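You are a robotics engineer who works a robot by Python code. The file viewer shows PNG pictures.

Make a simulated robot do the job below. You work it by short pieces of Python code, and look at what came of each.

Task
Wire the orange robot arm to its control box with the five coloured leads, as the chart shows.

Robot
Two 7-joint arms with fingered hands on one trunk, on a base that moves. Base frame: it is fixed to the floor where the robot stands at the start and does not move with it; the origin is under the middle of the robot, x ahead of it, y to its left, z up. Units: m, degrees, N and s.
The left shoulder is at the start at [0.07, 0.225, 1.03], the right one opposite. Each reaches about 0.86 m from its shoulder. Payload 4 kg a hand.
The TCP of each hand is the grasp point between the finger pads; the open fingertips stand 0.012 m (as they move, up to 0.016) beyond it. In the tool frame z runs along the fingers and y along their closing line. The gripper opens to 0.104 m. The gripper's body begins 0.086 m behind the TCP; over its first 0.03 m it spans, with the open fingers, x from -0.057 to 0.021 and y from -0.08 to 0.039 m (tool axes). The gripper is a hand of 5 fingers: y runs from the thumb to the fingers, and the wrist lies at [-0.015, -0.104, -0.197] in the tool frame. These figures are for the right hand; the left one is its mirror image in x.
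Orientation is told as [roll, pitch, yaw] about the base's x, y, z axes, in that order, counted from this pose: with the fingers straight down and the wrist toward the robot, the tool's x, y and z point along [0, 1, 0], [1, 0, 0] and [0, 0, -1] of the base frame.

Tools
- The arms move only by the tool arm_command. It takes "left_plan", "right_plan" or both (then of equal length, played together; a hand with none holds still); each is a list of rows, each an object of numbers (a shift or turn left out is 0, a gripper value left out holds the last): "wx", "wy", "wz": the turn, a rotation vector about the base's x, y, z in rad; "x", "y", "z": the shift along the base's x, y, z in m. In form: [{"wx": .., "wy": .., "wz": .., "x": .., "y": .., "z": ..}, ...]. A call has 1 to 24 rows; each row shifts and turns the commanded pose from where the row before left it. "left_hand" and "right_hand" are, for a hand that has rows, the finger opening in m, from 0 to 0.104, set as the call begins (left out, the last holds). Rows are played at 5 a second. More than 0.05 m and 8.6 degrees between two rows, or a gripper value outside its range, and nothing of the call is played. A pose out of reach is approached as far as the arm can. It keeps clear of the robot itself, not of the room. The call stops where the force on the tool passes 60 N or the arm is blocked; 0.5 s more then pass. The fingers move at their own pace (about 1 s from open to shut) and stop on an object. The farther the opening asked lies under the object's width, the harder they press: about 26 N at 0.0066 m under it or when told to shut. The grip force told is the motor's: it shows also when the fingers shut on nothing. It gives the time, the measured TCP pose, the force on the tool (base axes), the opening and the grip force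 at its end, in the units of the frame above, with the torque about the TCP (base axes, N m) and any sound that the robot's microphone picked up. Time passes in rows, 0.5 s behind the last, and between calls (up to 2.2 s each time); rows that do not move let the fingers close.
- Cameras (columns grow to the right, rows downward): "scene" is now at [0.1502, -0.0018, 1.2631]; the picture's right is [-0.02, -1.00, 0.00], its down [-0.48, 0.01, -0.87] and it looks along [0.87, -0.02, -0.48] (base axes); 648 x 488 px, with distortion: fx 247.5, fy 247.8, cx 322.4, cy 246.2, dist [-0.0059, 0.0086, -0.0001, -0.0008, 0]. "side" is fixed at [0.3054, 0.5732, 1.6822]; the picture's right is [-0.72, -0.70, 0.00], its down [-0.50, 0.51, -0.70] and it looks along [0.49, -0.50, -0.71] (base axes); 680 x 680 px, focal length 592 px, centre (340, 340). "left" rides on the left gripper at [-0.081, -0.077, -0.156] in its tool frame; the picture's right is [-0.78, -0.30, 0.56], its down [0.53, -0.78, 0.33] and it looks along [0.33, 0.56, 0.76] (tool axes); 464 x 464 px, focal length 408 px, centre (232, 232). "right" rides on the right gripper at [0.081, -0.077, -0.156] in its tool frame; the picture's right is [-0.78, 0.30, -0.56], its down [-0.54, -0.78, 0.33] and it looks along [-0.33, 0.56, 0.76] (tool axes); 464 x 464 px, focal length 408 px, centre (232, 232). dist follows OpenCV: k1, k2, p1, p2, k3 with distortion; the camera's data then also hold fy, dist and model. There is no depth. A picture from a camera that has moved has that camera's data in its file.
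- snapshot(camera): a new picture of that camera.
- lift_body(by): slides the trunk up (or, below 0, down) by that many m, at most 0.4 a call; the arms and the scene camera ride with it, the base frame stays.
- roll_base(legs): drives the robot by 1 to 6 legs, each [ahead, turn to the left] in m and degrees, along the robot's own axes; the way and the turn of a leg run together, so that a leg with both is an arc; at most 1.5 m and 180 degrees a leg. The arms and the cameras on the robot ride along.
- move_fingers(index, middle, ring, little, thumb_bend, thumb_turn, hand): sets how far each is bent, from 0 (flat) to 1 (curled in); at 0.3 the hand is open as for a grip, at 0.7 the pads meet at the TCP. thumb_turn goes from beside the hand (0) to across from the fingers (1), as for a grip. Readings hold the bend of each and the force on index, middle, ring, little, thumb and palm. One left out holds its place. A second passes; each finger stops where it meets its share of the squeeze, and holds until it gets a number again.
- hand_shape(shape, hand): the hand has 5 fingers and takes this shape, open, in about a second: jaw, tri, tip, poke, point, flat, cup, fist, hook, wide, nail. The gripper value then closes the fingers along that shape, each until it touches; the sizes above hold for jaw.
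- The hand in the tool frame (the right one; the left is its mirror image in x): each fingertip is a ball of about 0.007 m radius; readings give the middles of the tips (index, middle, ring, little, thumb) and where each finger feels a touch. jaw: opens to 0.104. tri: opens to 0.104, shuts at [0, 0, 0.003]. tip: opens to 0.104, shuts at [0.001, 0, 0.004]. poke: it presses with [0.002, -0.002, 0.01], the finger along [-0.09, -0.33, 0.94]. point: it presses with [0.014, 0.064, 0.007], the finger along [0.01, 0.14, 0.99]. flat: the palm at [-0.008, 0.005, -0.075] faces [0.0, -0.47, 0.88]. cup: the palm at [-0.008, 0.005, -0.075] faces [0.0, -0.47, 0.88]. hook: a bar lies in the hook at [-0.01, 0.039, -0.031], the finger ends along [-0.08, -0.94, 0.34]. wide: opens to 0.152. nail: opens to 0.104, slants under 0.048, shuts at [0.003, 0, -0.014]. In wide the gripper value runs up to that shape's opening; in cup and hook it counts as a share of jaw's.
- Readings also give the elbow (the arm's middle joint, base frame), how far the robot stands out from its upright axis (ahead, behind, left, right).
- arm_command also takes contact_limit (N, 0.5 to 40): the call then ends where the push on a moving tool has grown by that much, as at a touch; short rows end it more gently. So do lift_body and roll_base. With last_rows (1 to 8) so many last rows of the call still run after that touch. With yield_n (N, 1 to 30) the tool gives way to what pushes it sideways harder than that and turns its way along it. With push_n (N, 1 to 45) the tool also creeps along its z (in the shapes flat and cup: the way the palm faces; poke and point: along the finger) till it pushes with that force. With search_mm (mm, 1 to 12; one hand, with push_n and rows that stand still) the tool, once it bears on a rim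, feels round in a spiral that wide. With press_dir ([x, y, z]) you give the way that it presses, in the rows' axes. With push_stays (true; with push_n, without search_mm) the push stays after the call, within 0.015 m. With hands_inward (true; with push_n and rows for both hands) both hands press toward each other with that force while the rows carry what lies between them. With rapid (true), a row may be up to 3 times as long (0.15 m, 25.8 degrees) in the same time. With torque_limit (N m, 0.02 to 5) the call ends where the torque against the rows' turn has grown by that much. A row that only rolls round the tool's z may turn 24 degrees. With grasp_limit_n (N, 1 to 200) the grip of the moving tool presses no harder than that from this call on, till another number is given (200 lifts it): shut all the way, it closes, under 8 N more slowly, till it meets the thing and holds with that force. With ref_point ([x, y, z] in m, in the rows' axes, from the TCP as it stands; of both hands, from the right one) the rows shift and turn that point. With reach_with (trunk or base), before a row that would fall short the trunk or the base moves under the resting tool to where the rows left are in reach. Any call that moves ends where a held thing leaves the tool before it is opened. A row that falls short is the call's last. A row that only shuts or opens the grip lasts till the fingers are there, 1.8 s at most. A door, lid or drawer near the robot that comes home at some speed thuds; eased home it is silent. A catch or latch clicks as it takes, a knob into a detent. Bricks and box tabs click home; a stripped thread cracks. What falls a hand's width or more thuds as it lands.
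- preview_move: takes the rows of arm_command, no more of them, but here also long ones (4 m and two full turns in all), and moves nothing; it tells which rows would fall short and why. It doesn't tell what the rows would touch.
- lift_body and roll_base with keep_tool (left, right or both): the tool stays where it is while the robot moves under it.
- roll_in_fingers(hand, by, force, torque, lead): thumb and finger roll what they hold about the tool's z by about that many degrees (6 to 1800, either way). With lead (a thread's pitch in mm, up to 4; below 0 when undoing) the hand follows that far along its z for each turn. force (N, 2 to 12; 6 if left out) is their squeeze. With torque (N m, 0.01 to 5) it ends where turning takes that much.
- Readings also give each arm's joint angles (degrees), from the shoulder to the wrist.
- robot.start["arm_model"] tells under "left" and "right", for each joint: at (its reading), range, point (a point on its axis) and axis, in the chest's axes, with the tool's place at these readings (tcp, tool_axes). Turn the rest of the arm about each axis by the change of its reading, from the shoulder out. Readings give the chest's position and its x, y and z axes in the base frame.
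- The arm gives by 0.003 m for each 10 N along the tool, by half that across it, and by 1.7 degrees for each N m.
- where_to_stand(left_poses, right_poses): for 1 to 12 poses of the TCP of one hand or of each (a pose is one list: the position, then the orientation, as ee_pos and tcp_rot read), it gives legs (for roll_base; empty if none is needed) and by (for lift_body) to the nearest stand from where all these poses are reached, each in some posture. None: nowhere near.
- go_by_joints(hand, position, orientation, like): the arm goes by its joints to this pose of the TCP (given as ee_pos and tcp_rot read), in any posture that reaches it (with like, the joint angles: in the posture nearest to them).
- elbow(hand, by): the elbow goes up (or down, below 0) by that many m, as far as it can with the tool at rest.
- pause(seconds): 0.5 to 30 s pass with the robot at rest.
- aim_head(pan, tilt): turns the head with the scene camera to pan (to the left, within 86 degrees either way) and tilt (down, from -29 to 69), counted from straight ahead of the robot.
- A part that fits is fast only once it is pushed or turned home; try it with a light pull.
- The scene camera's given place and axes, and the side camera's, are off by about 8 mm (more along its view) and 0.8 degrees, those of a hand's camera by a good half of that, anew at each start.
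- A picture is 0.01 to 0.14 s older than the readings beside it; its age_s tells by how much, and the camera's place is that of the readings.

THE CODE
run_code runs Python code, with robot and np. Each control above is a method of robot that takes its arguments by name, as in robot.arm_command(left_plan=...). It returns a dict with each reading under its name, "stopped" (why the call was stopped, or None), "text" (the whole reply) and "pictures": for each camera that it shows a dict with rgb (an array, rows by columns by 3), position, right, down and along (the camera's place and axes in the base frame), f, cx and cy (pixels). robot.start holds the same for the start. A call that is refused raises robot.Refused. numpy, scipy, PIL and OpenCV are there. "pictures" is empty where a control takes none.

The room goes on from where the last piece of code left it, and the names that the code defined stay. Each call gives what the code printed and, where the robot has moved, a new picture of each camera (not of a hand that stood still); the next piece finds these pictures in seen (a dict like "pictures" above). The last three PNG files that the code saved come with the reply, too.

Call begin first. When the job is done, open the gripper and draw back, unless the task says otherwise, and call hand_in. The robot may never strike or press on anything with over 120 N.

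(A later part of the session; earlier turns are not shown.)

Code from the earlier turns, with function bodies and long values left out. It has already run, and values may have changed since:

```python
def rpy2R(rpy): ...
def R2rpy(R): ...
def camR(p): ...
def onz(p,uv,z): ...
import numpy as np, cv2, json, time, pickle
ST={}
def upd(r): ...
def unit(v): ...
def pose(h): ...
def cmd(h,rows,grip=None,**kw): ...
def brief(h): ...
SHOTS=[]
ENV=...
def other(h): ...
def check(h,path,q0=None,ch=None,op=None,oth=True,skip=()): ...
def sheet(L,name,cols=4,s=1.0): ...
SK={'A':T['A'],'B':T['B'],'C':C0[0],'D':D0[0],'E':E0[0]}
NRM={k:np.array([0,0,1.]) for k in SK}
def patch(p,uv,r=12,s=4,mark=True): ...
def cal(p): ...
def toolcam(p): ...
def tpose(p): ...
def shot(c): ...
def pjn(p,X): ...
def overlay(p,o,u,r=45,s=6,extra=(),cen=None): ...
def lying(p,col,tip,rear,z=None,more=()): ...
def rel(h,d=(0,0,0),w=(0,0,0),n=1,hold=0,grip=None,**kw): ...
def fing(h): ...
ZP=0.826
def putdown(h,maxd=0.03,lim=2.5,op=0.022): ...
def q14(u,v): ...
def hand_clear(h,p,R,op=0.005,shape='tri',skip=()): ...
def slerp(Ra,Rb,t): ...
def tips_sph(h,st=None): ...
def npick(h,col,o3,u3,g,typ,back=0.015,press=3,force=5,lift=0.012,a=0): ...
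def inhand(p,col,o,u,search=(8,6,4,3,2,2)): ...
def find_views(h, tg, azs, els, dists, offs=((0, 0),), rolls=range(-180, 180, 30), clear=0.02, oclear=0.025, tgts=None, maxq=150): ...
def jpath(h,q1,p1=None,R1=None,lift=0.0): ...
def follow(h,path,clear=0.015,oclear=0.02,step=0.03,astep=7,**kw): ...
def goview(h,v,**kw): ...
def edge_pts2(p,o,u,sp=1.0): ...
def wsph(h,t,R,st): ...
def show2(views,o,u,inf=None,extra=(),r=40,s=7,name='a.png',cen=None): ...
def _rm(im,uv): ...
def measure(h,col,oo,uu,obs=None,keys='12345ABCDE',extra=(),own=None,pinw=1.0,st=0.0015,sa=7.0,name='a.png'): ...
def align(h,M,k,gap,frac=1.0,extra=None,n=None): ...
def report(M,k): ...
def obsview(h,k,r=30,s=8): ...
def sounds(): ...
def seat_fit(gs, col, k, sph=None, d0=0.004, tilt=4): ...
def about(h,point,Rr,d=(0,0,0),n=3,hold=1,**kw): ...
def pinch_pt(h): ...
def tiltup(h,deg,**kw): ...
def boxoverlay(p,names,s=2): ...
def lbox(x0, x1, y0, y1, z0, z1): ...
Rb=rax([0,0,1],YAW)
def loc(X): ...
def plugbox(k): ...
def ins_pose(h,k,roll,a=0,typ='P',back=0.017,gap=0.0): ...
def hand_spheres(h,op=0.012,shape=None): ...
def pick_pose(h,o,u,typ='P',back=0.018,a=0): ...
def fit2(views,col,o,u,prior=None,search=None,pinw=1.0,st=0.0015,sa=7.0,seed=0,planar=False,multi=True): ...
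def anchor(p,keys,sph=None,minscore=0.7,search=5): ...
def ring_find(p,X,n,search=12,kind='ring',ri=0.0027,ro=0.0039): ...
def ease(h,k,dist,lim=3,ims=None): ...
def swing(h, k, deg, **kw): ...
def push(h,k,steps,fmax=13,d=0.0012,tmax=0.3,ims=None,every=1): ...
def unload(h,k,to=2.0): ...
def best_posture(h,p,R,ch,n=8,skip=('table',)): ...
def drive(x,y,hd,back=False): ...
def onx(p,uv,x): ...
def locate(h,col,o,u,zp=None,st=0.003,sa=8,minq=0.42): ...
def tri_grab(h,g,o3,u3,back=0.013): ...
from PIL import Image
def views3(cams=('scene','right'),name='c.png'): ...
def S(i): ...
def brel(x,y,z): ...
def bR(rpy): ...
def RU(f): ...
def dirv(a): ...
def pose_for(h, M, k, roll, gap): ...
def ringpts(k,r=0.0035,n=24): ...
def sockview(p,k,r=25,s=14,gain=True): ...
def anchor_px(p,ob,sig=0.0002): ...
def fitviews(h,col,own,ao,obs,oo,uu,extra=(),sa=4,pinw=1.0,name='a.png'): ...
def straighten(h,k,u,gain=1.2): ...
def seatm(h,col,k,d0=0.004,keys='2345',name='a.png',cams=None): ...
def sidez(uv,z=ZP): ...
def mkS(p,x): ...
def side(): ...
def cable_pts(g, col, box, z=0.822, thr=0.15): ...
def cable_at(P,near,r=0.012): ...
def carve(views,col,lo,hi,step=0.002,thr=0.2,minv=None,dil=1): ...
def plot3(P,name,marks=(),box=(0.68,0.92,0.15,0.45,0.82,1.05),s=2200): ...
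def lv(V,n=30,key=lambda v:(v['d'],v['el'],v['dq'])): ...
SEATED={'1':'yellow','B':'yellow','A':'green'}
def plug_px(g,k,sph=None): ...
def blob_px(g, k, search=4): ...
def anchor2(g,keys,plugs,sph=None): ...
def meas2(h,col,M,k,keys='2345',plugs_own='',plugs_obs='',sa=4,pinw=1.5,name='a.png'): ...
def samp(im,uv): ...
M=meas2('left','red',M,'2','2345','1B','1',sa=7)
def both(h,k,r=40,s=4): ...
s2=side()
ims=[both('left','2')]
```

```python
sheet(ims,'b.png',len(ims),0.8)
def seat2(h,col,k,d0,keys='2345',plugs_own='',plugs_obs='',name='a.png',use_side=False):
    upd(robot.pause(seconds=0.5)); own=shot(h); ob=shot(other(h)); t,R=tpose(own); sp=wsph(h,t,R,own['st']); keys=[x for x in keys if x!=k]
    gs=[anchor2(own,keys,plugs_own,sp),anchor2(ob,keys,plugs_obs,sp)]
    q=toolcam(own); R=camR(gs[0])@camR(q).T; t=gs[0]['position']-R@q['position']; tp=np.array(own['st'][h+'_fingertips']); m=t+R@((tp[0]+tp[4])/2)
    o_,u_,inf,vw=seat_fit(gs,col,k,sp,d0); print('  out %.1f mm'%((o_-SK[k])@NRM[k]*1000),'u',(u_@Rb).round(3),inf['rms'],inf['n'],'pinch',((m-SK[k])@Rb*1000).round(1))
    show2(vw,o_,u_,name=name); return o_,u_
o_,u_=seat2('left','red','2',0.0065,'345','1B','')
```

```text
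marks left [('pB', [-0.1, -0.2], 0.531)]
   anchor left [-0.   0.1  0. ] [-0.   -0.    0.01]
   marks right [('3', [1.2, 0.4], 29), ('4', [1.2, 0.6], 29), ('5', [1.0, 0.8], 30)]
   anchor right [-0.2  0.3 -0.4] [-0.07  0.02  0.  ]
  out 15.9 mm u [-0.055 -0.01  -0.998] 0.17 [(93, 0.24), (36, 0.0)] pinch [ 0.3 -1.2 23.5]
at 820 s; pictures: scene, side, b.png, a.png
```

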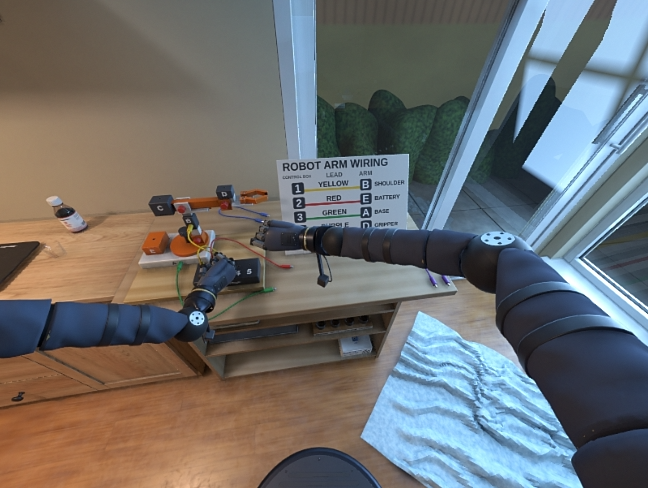

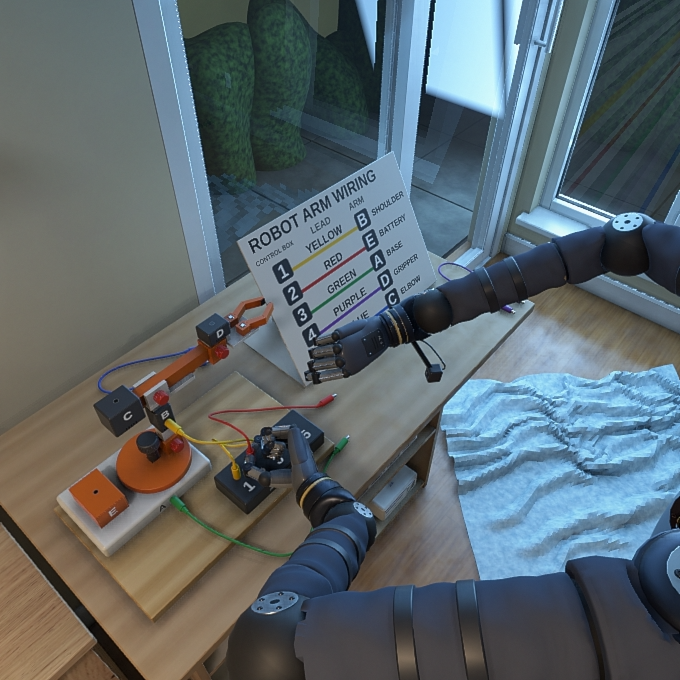

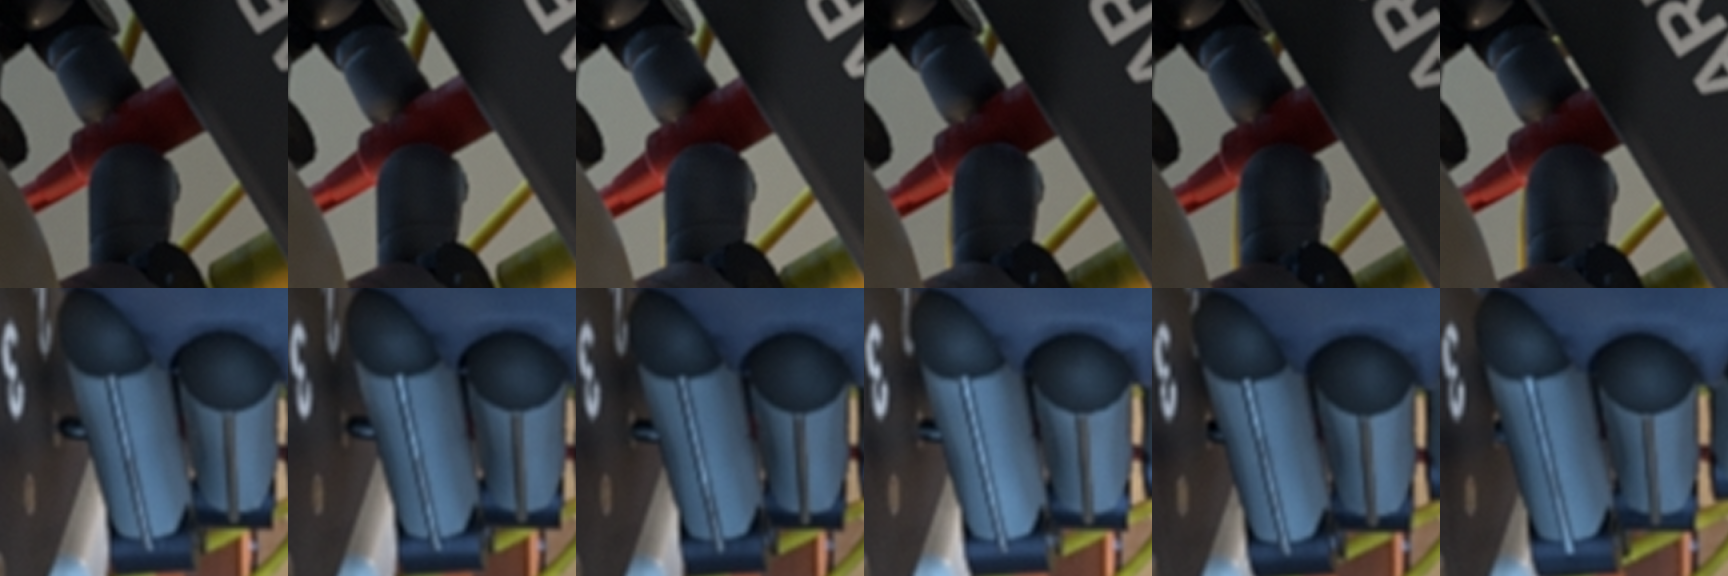

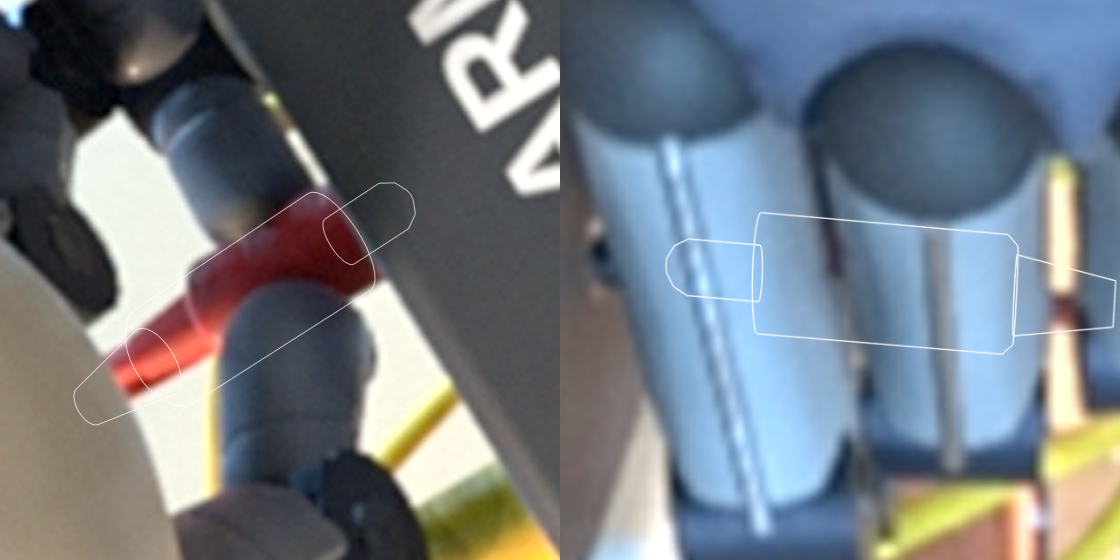

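```python
def axis_off(h,k):
    t,R=pose(h); e=pinch_pt(h)+R[:,2]*0.0007-SK[k]; d=e@NRM[k]; return e-NRM[k]*d,d
def push2(h,k,steps,fmax=15,d=0.0012,ims=None,gain=0.35):
    ax=-NRM[k]; avg=np.zeros(3); out=[]
    for i in range(steps):
        c=-gain*avg if np.linalg.norm(avg)>0.0005 else np.zeros(3); avg=avg+c
        r=rel(h,ax*d+c,n=1,hold=3); F=np.array(ST[h+'_mean force']); t,R=pose(h); Tq=np.array(ST[h+'_torque'])-np.cross(pinch_pt(h)-t,F)
        e,dep=axis_off(h,k); avg=0.55*avg+0.45*e
        print('  push',i,'h %.1f'%(dep*1000),'off',(e*1000).round(1),'Fax %.1f'%(-F@ax),'lat',(F-ax*(F@ax)).round(1),'T',Tq.round(2),ST[h+'_finger forces'][0],ST[h+'_finger forces'][4],max(ST[h+'_finger forces'][1:4]+ST[h+'_finger forces'][5:]),sounds())
        out.append((dep,-F@ax))
        if ims is not None: ims.append(obsview(h,k,30,5))
        if r['stopped'] or np.linalg.norm(F)>fmax or np.linalg.norm(Tq)>0.3: break
    return out
rel('left',[-0.0007,0.0009,0],hold=2)
cmd('left',[{}]*5,0.0,grasp_limit_n=24)
swing('left','2',5); print(hand_clear('left',*pose('left'),0.005,'nail'))
ims=[]; push2('left','2',14,15,ims=ims); sheet(ims,'a.png',5)
```

```text
(0.0054, 'p1:19')
  push 0 h 23.0 off [ 1.5 -1.5  0. ] Fax 3.6 lat [ 1.6 -1.1  0. ] T [0.   0.   0.02] 22.5 20.6 0.1 []
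  push 1 h 22.8 off [ 1.3 -1.3  0. ] Fax 4.0 lat [ 1.2 -1.4  0. ] T [-0.04 -0.04 -0.01] 22.6 20.5 0.1 []
  push 2 h 23.2 off [ 0.1 -0.   0. ] Fax 5.7 lat [ 1.7 -1.6  0. ] T [-0.01 -0.07 -0.02] 22.8 20.4 0.1 []
  push 3 h 22.0 off [-0.2 -0.6  0. ] Fax 6.6 lat [ 1.7 -1.1  0. ] T [-0.02  0.01 -0.06] 22.7 20.5 0.0 []
  push 4 h 21.6 off [-0.2 -0.9  0. ] Fax 7.1 lat [ 1.6 -1.7  0. ] T [-0.02 -0.02 -0.01] 22.6 20.7 0.1 []
  push 5 h 19.2 off [ 1.5 -0.7  0. ] Fax 9.2 lat [ 1.6 -1.7  0. ] T [-0.02 -0.01  0.01] 22.7 20.8 0.0 []
  push 6 h 19.7 off [ 1.5 -0.8  0. ] Fax 10.5 lat [ 1.7 -1.6  0. ] T [-0.08 -0.01  0.02] 22.7 20.6 0.0 []
  push 7 h 17.4 off [-0.4  0.2  0. ] Fax 7.9 lat [ 1.9 -1.7  0. ] T [-0.05 -0.05  0.02] 23.0 20.4 0.1 []
  push 8 h 17.0 off [-0.1 -0.2  0. ] Fax 8.4 lat [ 2.1 -2.1  0. ] T [-0.04 -0.07  0.01] 23.2 20.4 0.0 []
  push 9 h 16.8 off [-0.1 -0.2  0. ] Fax 9.6 lat [ 1.5 -2.5  0. ] T [-0.04 -0.05  0.01] 23.1 20.5 0.1 []
  push 10 h 16.6 off [-0.2 -0.3  0. ] Fax 11.2 lat [ 1.4 -2.   0. ] T [-0.03 -0.03  0.02] 23.0 20.7 0.1 []
  push 11 h 16.6 off [-0.2 -0.4  0. ] Fax 13.0 lat [ 1.  -2.1  0. ] T [-0.07 -0.05 -0.  ] 22.9 20.9 0.1 []
  push 12 h 16.3 off [-0.2 -0.4  0. ] Fax 14.9 lat [ 0.4 -1.6  0. ] T [-0.05 -0.09  0.01] 22.8 21.3 0.1 []
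at 834 s; pictures: scene, left, side, a.png
```

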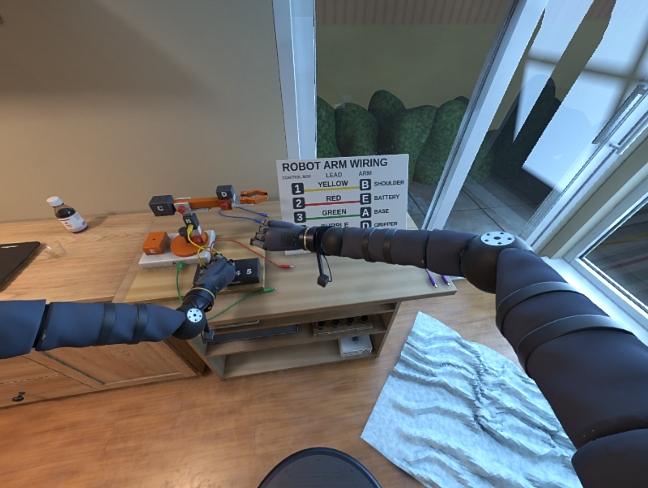

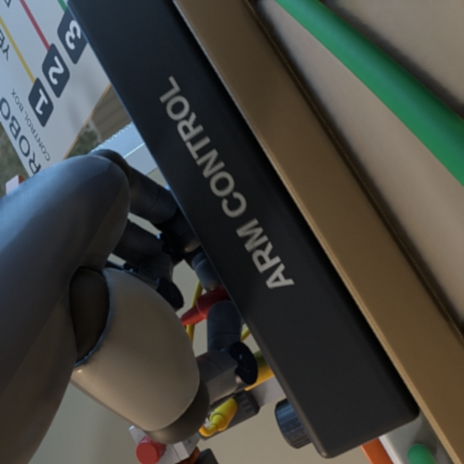

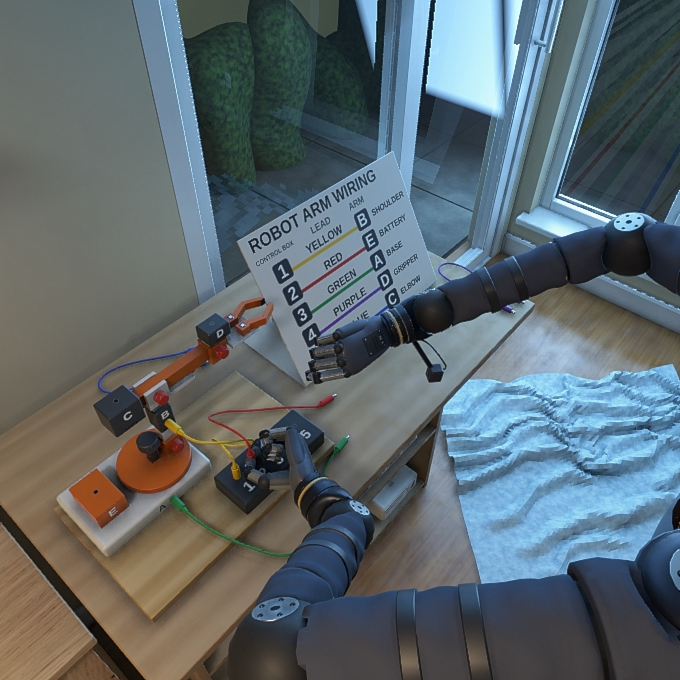

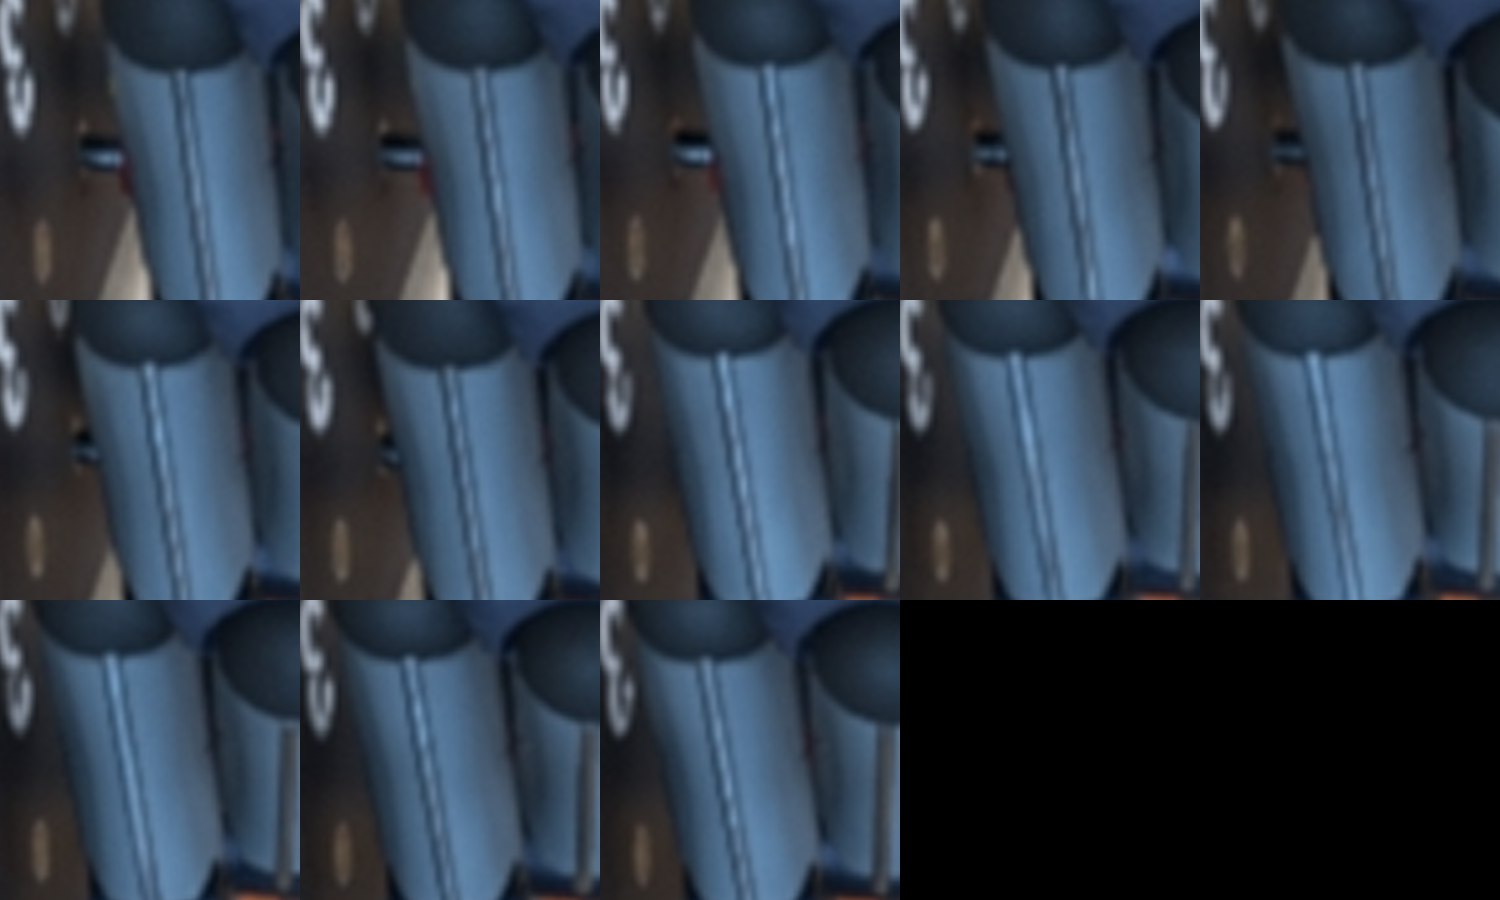

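```python
def release(h,k,op=0.016,dist=0.04,lift=0.004):
    unload(h,k,2); cmd(h,[{}]*5,op); fing(h)
    t,R=pose(h); r=rel(h,-R[:,2]*0.014+NRM[k]*lift*0.3,n=6,contact_limit=4); brief(h)
    if r['stopped']: raise RuntimeError('caught')
    rel(h,-R[:,2]*(dist-0.014)+NRM[k]*lift*3,n=4,hold=1)
release('left','2')
rel('left',[-0.01,-0.005,0.035],n=3,hold=1)
SEATED['2']='red'; ENV['p2']=plugbox('2')
o_,u_=seat2('left','red','2',0.0005,'345','1B','1')
```

```text
unloaded [2.63, -1.94, 1.3]
  left open 0.0159 gf 0.1 ff [0.0, 0.1, 0.0, 0.1, 0.0, 0.0] F [0.51, -0.64, 0.44] tips [-0.003, 0.0147, -0.0142] [-0.0033, -0.0164, -0.0145] []
left pos [0.7502, 0.2984, 0.8944] rot [81.2, 2.6, -59.9] F [-0.8, 0.5, -0.2] open 0.0159 gf 0.1 q [73.5, 51.7, -122.6, 103.3, -38.3, -62.7, 44.1] stop None
   marks left [('5', [1.0, 1.2], 40), ('p1', [0.1, 1.3], 0.372), ('pB', [-0.2, -0.3], 0.566)]
   anchor left [-0.6 -0.9 -0.2] [-0.15 -0.04  0.08]
   marks right [('3', [0.0, 0.2], 28), ('4', [0.2, 0.6], 26), ('5', [0.0, 0.6], 30), ('p1', [0.2, 1.2], 0.471)]
   anchor right [-0.1 -0.2  0.1] [-0.04 -0.02  0.09]
  out -0.8 mm u [ 0.002 -0.017 -1.   ] 0.365 [(190, 0.32), (129, 0.43)] pinch [-47.4 -21.8  71.4]
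at 844 s; pictures: scene, left, side, a.png
```

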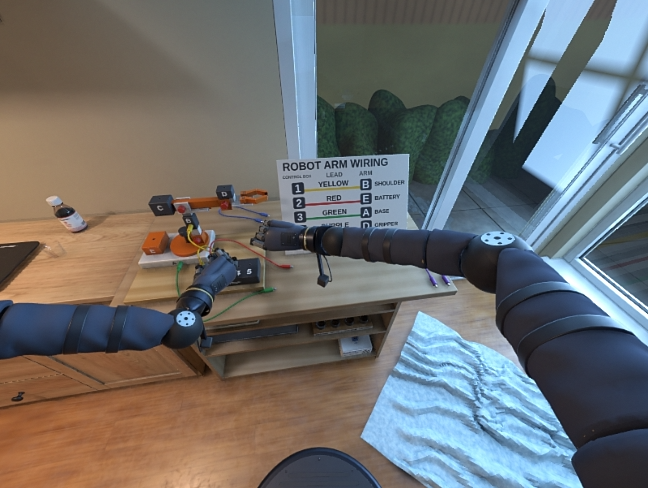

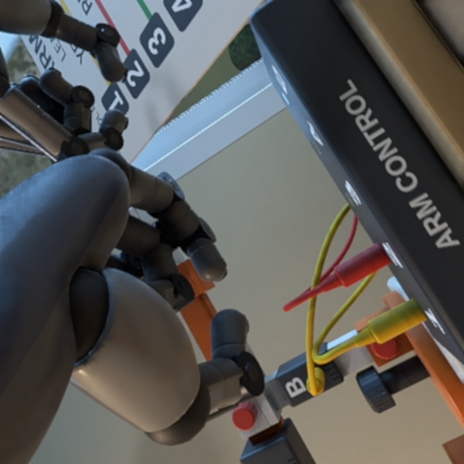

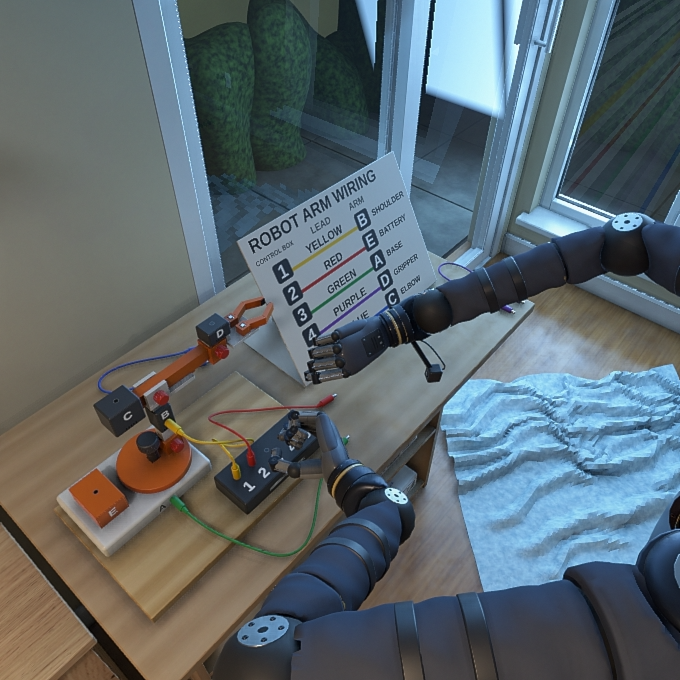

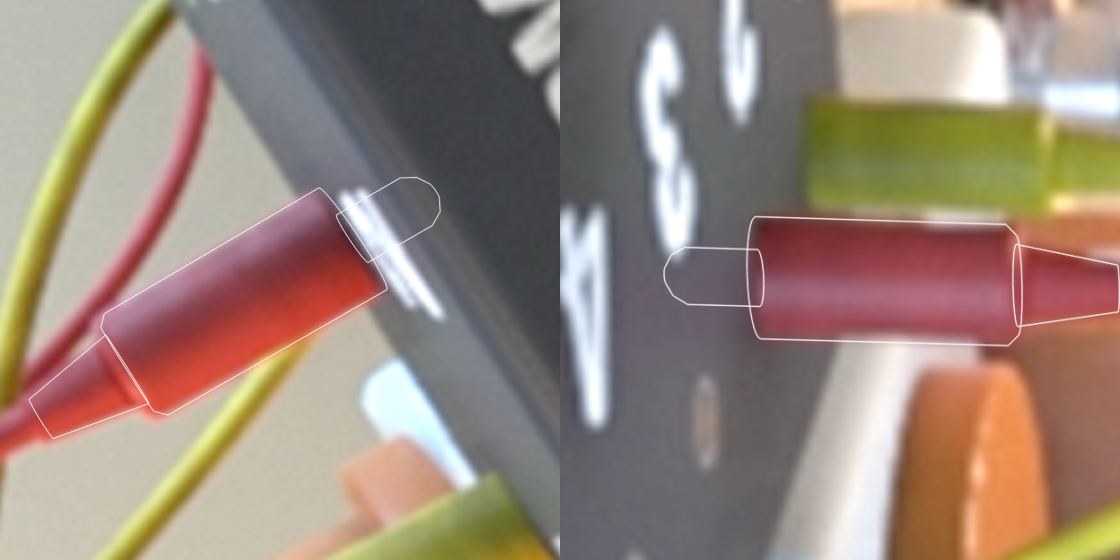

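```python
VB=dict(p=pose('right')[0],R=pose('right')[1],q=np.array(ST['right_joint angles']))
p0,R0_=pose('right'); follow('right',[(p0+[-0.03,-0.05,0.05],R0_),(np.array([0.66,-0.17,1.12]),R0_)])
p0,R0_=pose('left'); follow('left',[(p0+[-0.03,-0.01,0.07],R0_)])
s2=side(); oG,uG,inf=lying(s2,'green',(349,435),(338,449)); print(oG,uG,inf['rms'])
Image.fromarray(overlay(s2,oG,uG,50,7)).save('a.png')
for a in (0,5):
    pp,Rp=pick_pose('left',oG,uG,'P',0.018,a); print(hand_clear('left',pp,Rp,0.022,'nail',skip=('table','shelf')))
```

```text
right pos [0.6601, -0.1697, 1.1208] rot [-59.0, -19.6, 110.8] F [0.5, 0.2, 0.0] open 0.0228 gf 0.1 q [114.7, 67.1, -125.9, 105.2, 8.2, 35.7, 24.1] stop None
left pos [0.688, 0.2714, 1.0175] rot [81.2, 2.6, -59.9] F [-0.3, -0.2, 0.1] open 0.0159 gf 0.0 q [85.1, 61.3, -120.1, 130.1, -24.8, -70.1, 25.5] stop None
[0.697  0.1384 0.826 ] [ 0.7596 -0.6504 -0.    ] 0.01
(-0.0169, 'board:8')
(-0.0166, 'board:8')
at 848 s; pictures: scene, right, left, side, a.png
```

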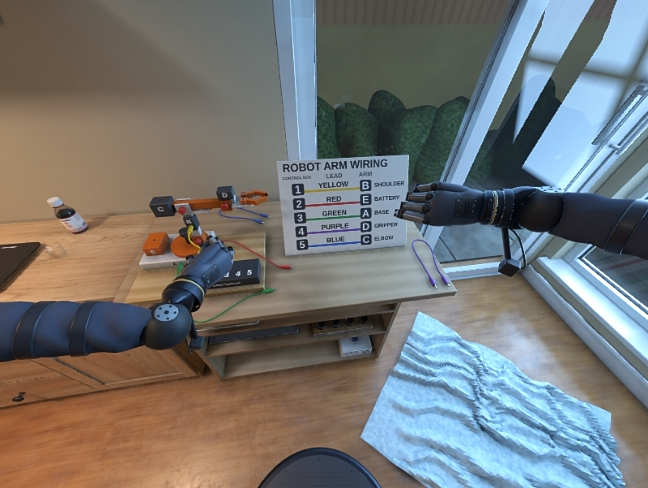

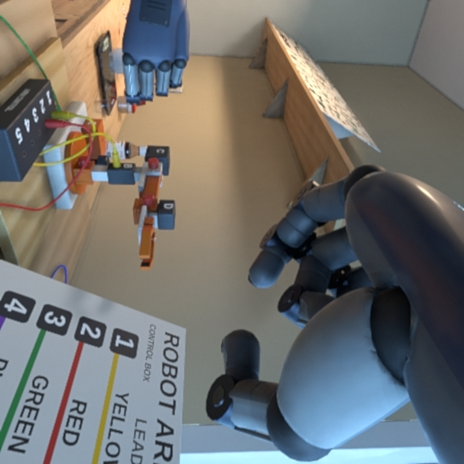

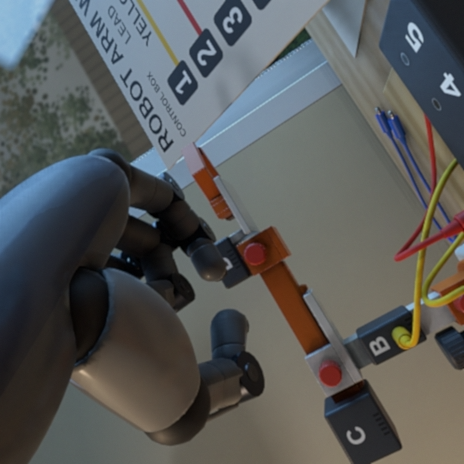

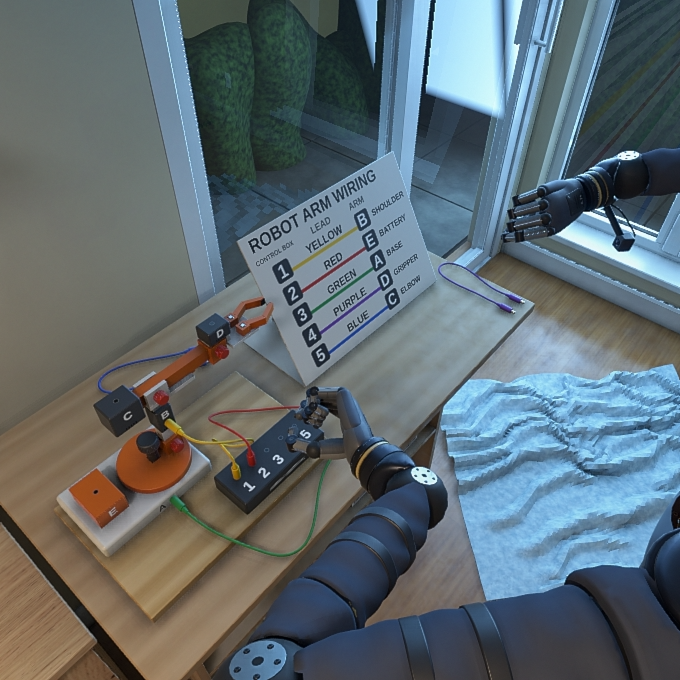

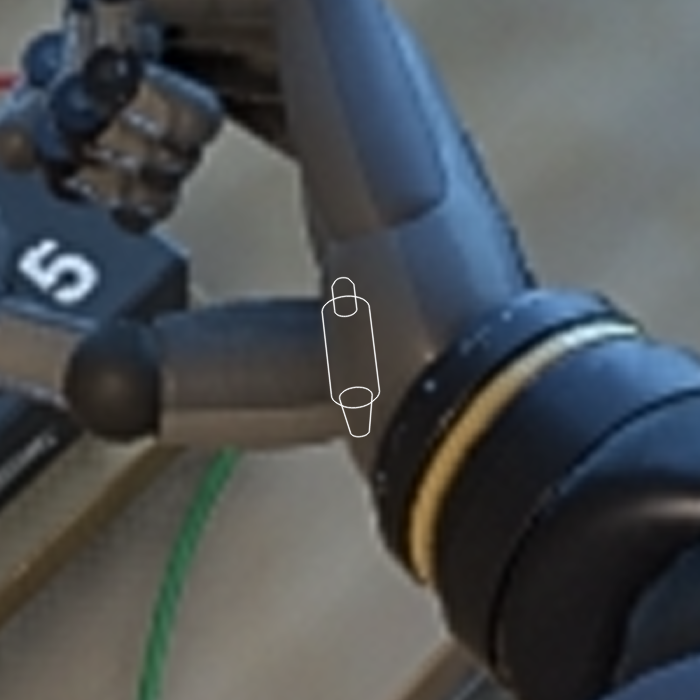

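```python
g=cal(SHOTS[224]); oG,uG,inf=lying(g,'green',(107,219),(107,160)); print(oG,uG,inf['rms'])
Image.fromarray(overlay(g,oG,uG,60,6)).save('a.png')
print('board corner',onz(g,(122,150),0.84),onz(g,(122,168),0.82))
for a in (0,5):
  for dy in (0,-0.01,-0.02,-0.03):
    pp,Rp=pick_pose('left',oG+[-0.005*(dy<0),dy,0],uG,'P',0.018,a); print(a,dy,hand_clear('left',pp,Rp,0.022,'nail',skip=('table','shelf')))
```

```text
[0.6977 0.1385 0.826 ] [ 0.1656 -0.9862  0.    ] 0.31
board corner [0.6969 0.1638 0.84  ] [0.704  0.1662 0.82  ]
0 0 (-0.0164, 'box:38')
0 -0.01 (-0.0108, 'box:38')
0 -0.02 (-0.0035, 'board:39')
0 -0.03 (-0.0019, 'box:48')
5 0 (-0.0161, 'box:38')
5 -0.01 (-0.0105, 'box:38')
5 -0.02 (-0.007, 'box:37')
5 -0.03 (-0.0035, 'board:39')
at 848 s; pictures: a.png
```

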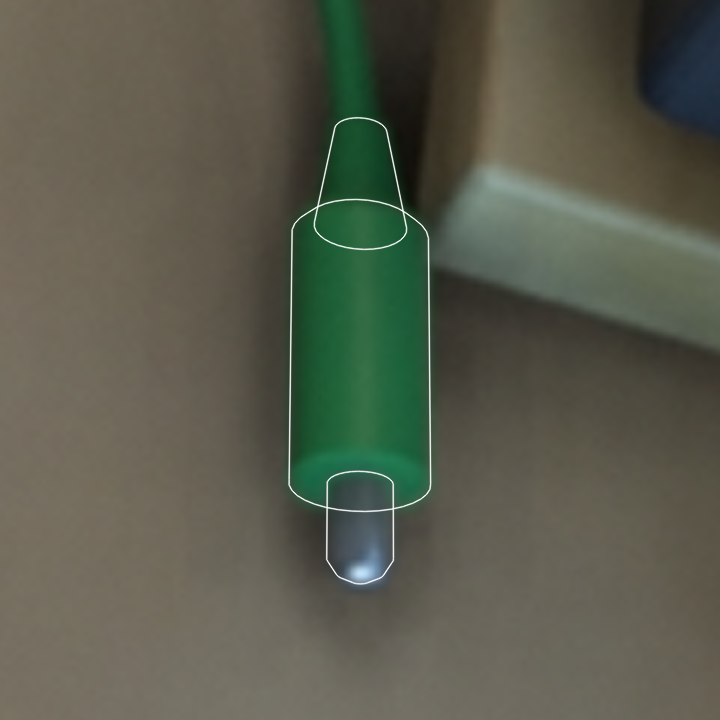

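```python
for o in ([0.68,0.10],[0.67,0.11],[0.665,0.12],[0.68,0.09]):
  for ang in (-90,-105):
    pp,Rp=pick_pose('left',np.r_[o,ZP],dirv(ang),'P',0.018,4); print(o,ang,hand_clear('left',pp,Rp,0.022,'nail',skip=('table','shelf')))
pr,Rr=pick_pose('right',oG,uG,'N',0.010); print(R2rpy(Rr),hand_clear('right',pr,Rr,0.02,'nail',skip=('table','shelf')))
p0,R0_=pose('left'); follow('left',[(np.array([0.62,0.42,1.12]),slerp(R0_,bR([0,-20,-20]),0.6))])
p0,R0_=pose('right'); path=[(np.array([0.66,-0.05,1.05]),slerp(R0_,Rr,0.6)),(pr+[0,0,0.13],Rr),(pr+[0,0,0.04],Rr)]
print(check('right',path))
```

```text
[0.68, 0.1] -90 (0.0031, 'box:47')
[0.68, 0.1] -105 (0.0069, 'board:49')
[0.67, 0.11] -90 (-0.0012, 'board:39')
[0.67, 0.11] -105 (-0.0014, 'box:47')
[0.665, 0.12] -90 (-0.0014, 'board:39')
[0.665, 0.12] -105 (-0.0021, 'box:47')
[0.68, 0.09] -90 (0.0076, 'board:49')
[0.68, 0.09] -105 (0.0134, 'board:51')
[0.     0.     9.5309] (-0.0009, 'board:6')
left pos [0.6217, 0.4193, 1.1195] rot [35.3, -17.6, -42.9] F [-0.4, -0.9, -1.6] open 0.0159 gf 0.0 q [106.1, 104.3, -97.2, 132.0, 63.8, -40.2, -5.6] stop None
{'ik': np.float64(0.0002), 'env': 0.0101, 'what': 'box:6', 'other': 0.132, 'q': array([  79.,   -4., -107.,   71.,   45.,  -60.,   81.])}
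at 850 s; pictures: scene, left, side
```

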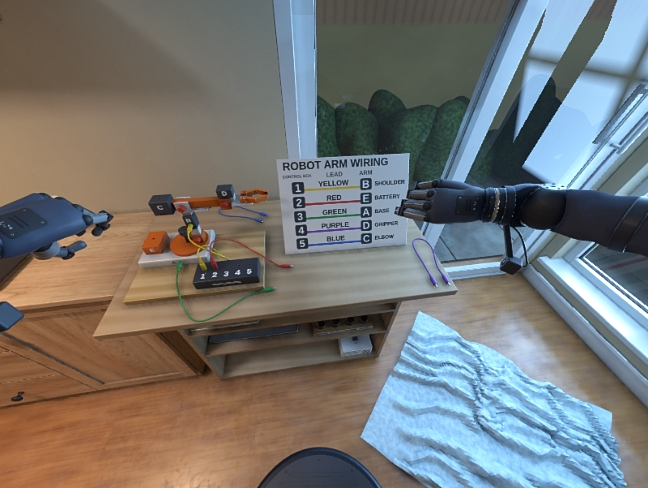

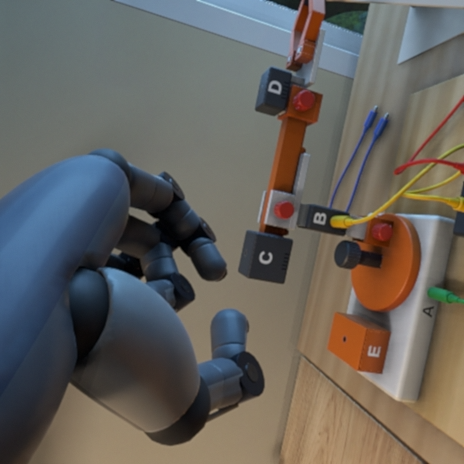

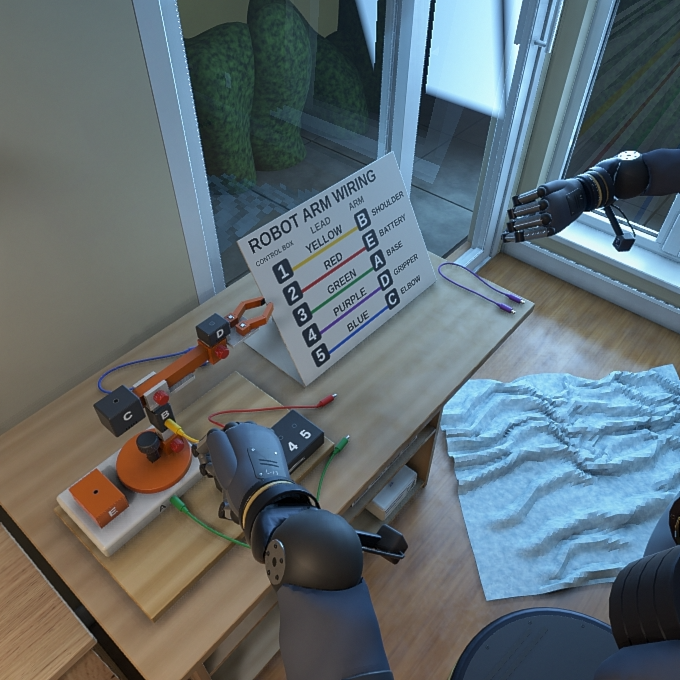

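```python
for yaw in (10,0,-10,-20):
  for back in (0.008,0.012):
    R=rpy2R([0,0,yaw]); p=oG-uG*back-R@np.array([0,-0.001,0.006]); print(yaw,back,hand_clear('right',p,R,0.024,'tri',skip=('table','shelf')),hand_clear('right',pick_pose('right',oG-uG*back,dirv(yaw-90),'N',0)[0],R,0.02,'nail',skip=('table','shelf')))
```

```text
10 0.008 (-0.0026, 'board:8') (0.0008, 'board:6')
10 0.012 (-0.0064, 'board:9') (-0.0032, 'board:6')
0 0.008 (0.0019, 'board:8') (0.0081, 'board:6')
0 0.012 (-0.002, 'board:9') (0.0041, 'board:6')
-10 0.008 (0.0066, 'board:9') (0.0145, 'board:12')
-10 0.012 (0.0027, 'board:9') (0.0105, 'board:12')
-20 0.008 (0.0106, 'board:12') (0.0154, 'board:21')
-20 0.012 (0.0066, 'board:12') (0.0133, 'board:12')
at 850 s; pictures: none, as the robot has not moved
```

```python
pr,Rr=pick_pose('right',oG-uG*0.010,dirv(-91),'N',0.0)
p0,R0_=pose('right'); follow('right',[(np.array([0.66,-0.05,1.05]),slerp(R0_,Rr,0.6)),(pr+[0,0,0.13],Rr),(pr+[0,0,0.04],Rr)],clear=0.008)
cmd('right',[{}]*3,0.0195)
g,o3,u3=locate('right','green',oG,uG)
```

```text
right pos [0.6949, 0.1468, 0.8526] rot [-0.1, 0.2, -1.0] F [0.8, 0.5, -0.2] open 0.0228 gf 0.1 q [69.3, -5.3, -93.2, 69.5, 34.2, -73.6, 81.6] stop None
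plug [0.6969 0.1396 0.826 ] [ 0.1685 -0.9857  0.    ] [(133, 0.47)] 0.468
at 857 s; pictures: scene, right, side, b.png
```

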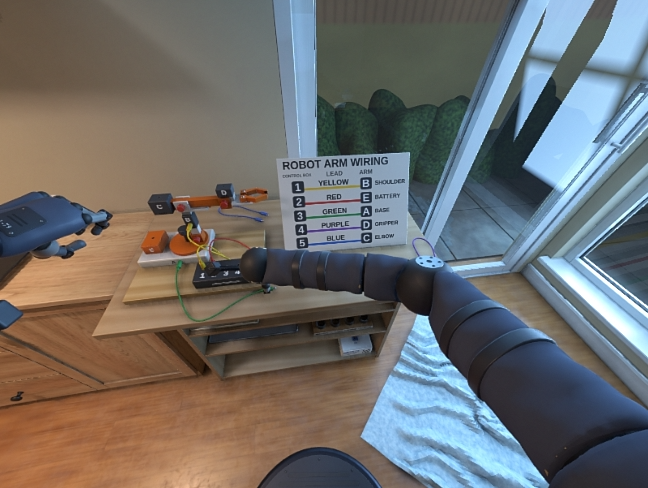

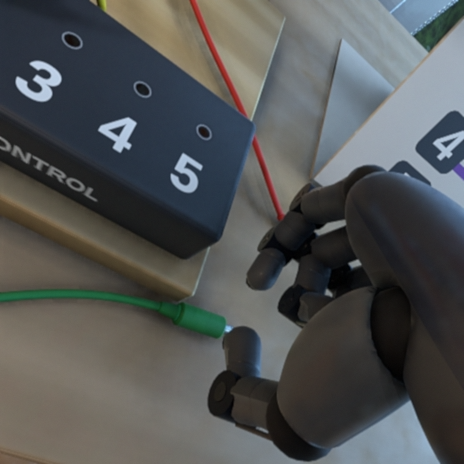

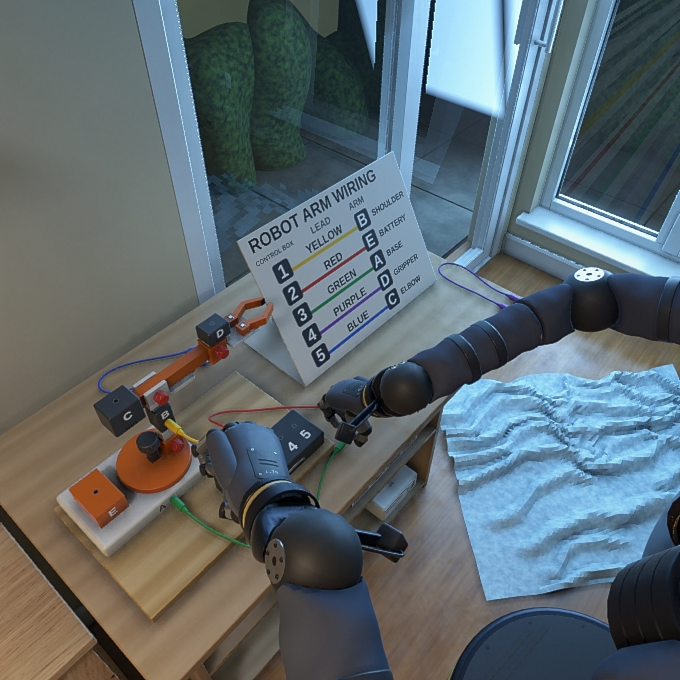

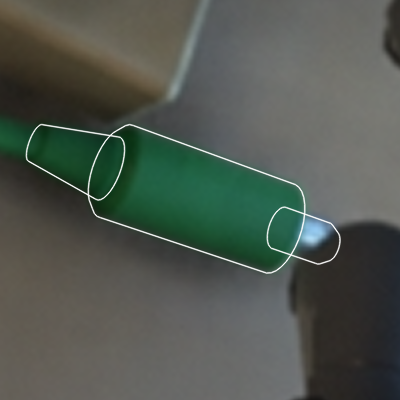

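```python
r=npick('right','green',o3-u3*0.010,dirv(-91),g,'N',back=0.0,lift=0.006)
cmd('right',[{}]*4,0.0,grasp_limit_n=9)
s1=side()
r=rel('right',[-0.017,-0.046,0],np.radians([0,0,-12]),n=12,contact_limit=2.5); brief('right')
s2=side()
sheet([patch(s1,(270,490),110,3,False),patch(s2,(270,490),110,3,False)],'a.png',2)
```

```text
right pos [0.6978, 0.1435, 0.8134] rot [0.0, -0.4, -1.3] F [-1.9, -0.2, 0.6] open 0.0201 gf 0.0 q [65.3, -6.4, -94.8, 65.0, 30.3, -69.7, 82.7] stop stopped in row 11 (right hand): the force on the tool changed by as much as was asked; the commanded pose now lies on the row's line, as far along as the tool got
  right open 0.0201 gf 0.0 ff [2.4, 0.0, 0.0, 0.0, 0.4, 0.0] F [-0.27, -0.61, 2.34] tips [0.0034, 0.0169, -0.0144] [0.0021, -0.0177, -0.0146] ['right_touch: [[0.0061, 0.0134, -0.0074], -, -, -, [0.0017, -0.0177, -0.0062]]']
  right open 0.0087 gf 5.2 ff [5.9, 0.1, 0.0, 0.1, 3.1, 0.1] F [0.96, -0.04, 2.72] tips [0.0043, 0.0104, -0.0157] [0.0025, -0.0127, -0.0159] ['right_touch: [[0.0053, 0.0093, -0.0107], -, -, -, [0.004, -0.0065, -0.0146]]']
right pos [0.6959, 0.1443, 0.8169] rot [0.0, -0.3, -1.4] F [0.2, 0.3, -0.7] open 0.0082 gf 4.3 q [65.5, -6.2, -94.4, 65.6, 30.4, -70.3, 82.5] stop None
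  right open 0.0082 gf 4.3 ff [3.1, 0.0, 0.1, 0.0, 3.0, 0.1] F [0.96, -0.04, 2.72] tips [0.0038, 0.0104, -0.0148] [0.0025, -0.0127, -0.0159] ['right_touch: [[0.0032, 0.0053, -0.0136], -, -, -, [0.004, -0.0069, -0.0148]]']
right pos [0.6792, 0.0983, 0.8184] rot [0.2, -0.2, -13.2] F [-0.6, -0.5, 0.5] open 0.006 gf 9.0 q [63.7, -0.6, -92.8, 74.6, 27.4, -80.9, 93.2] stop None
at 869 s; pictures: scene, right, side, a.png
```

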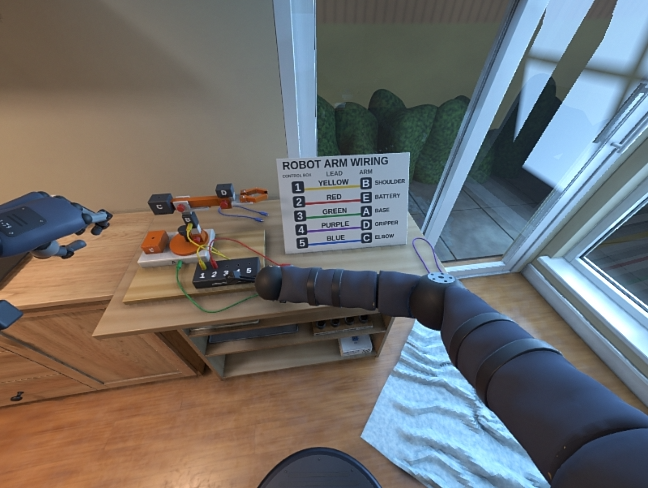

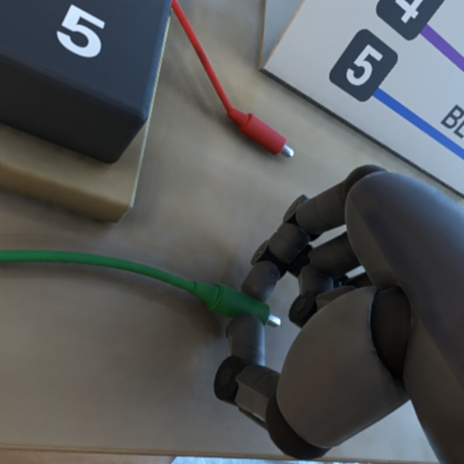

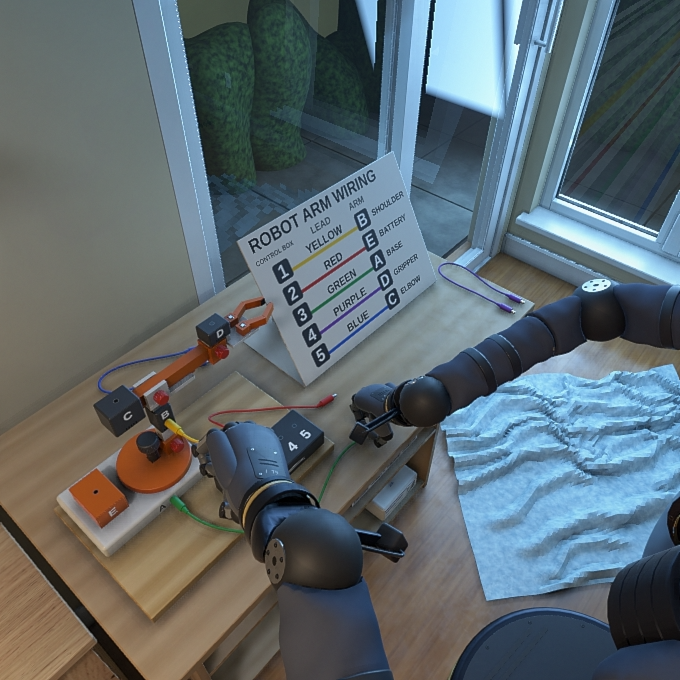

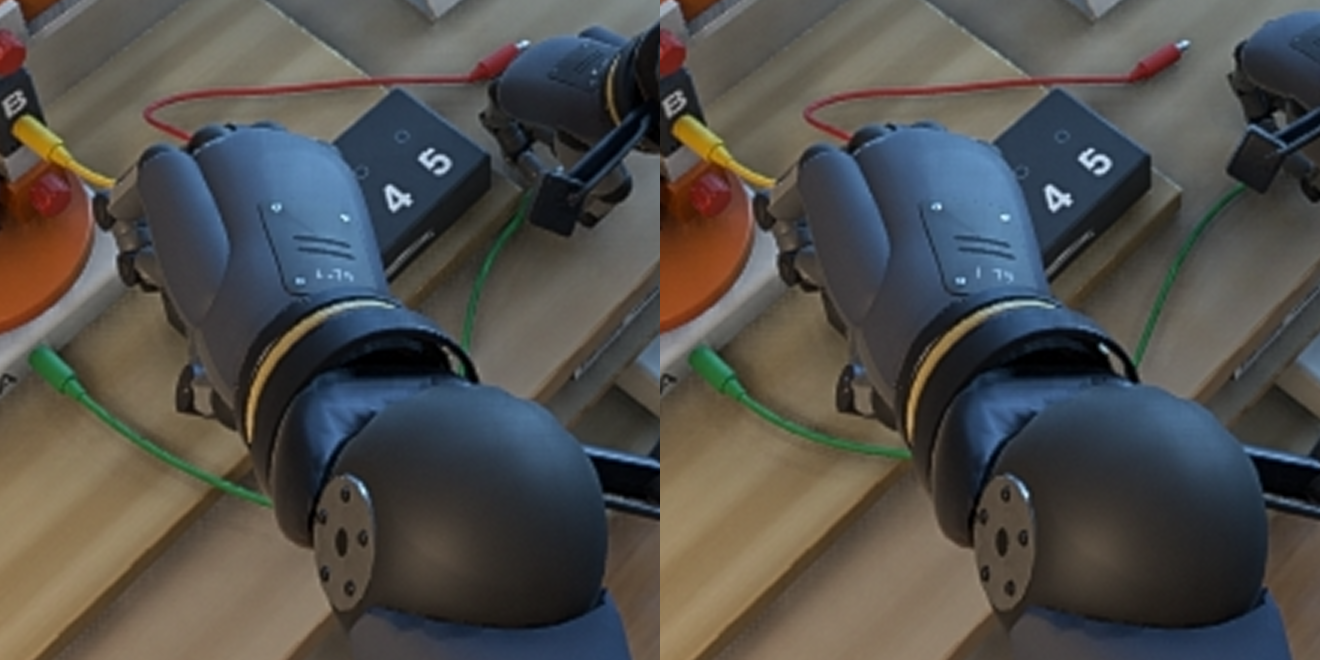

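```python
rel('right',[0.002,-0.006,0],n=3,contact_limit=2.5)
putdown('right',maxd=0.012,lim=2.5,op=0.022)
rel('right',[0,0,0.04],n=5,hold=2)
g=shot('right'); Image.fromarray(np.asarray(g['rgb'])).resize((800,800),Image.LANCZOS).save('a.png')
```

```text
right pos [0.6824, 0.0926, 0.8134] rot [0.2, -0.2, -13.2] F [1.8, -0.2, 0.9] open 0.0058 gf 9.2 q [64.2, 0.1, -93.9, 74.6, 28.1, -79.8, 93.7] stop stopped in row 6 (right hand): the force on the tool changed by as much as was asked; the commanded pose now lies on the row's line, as far along as the tool got
at 875 s; pictures: scene, right, side, a.png
```

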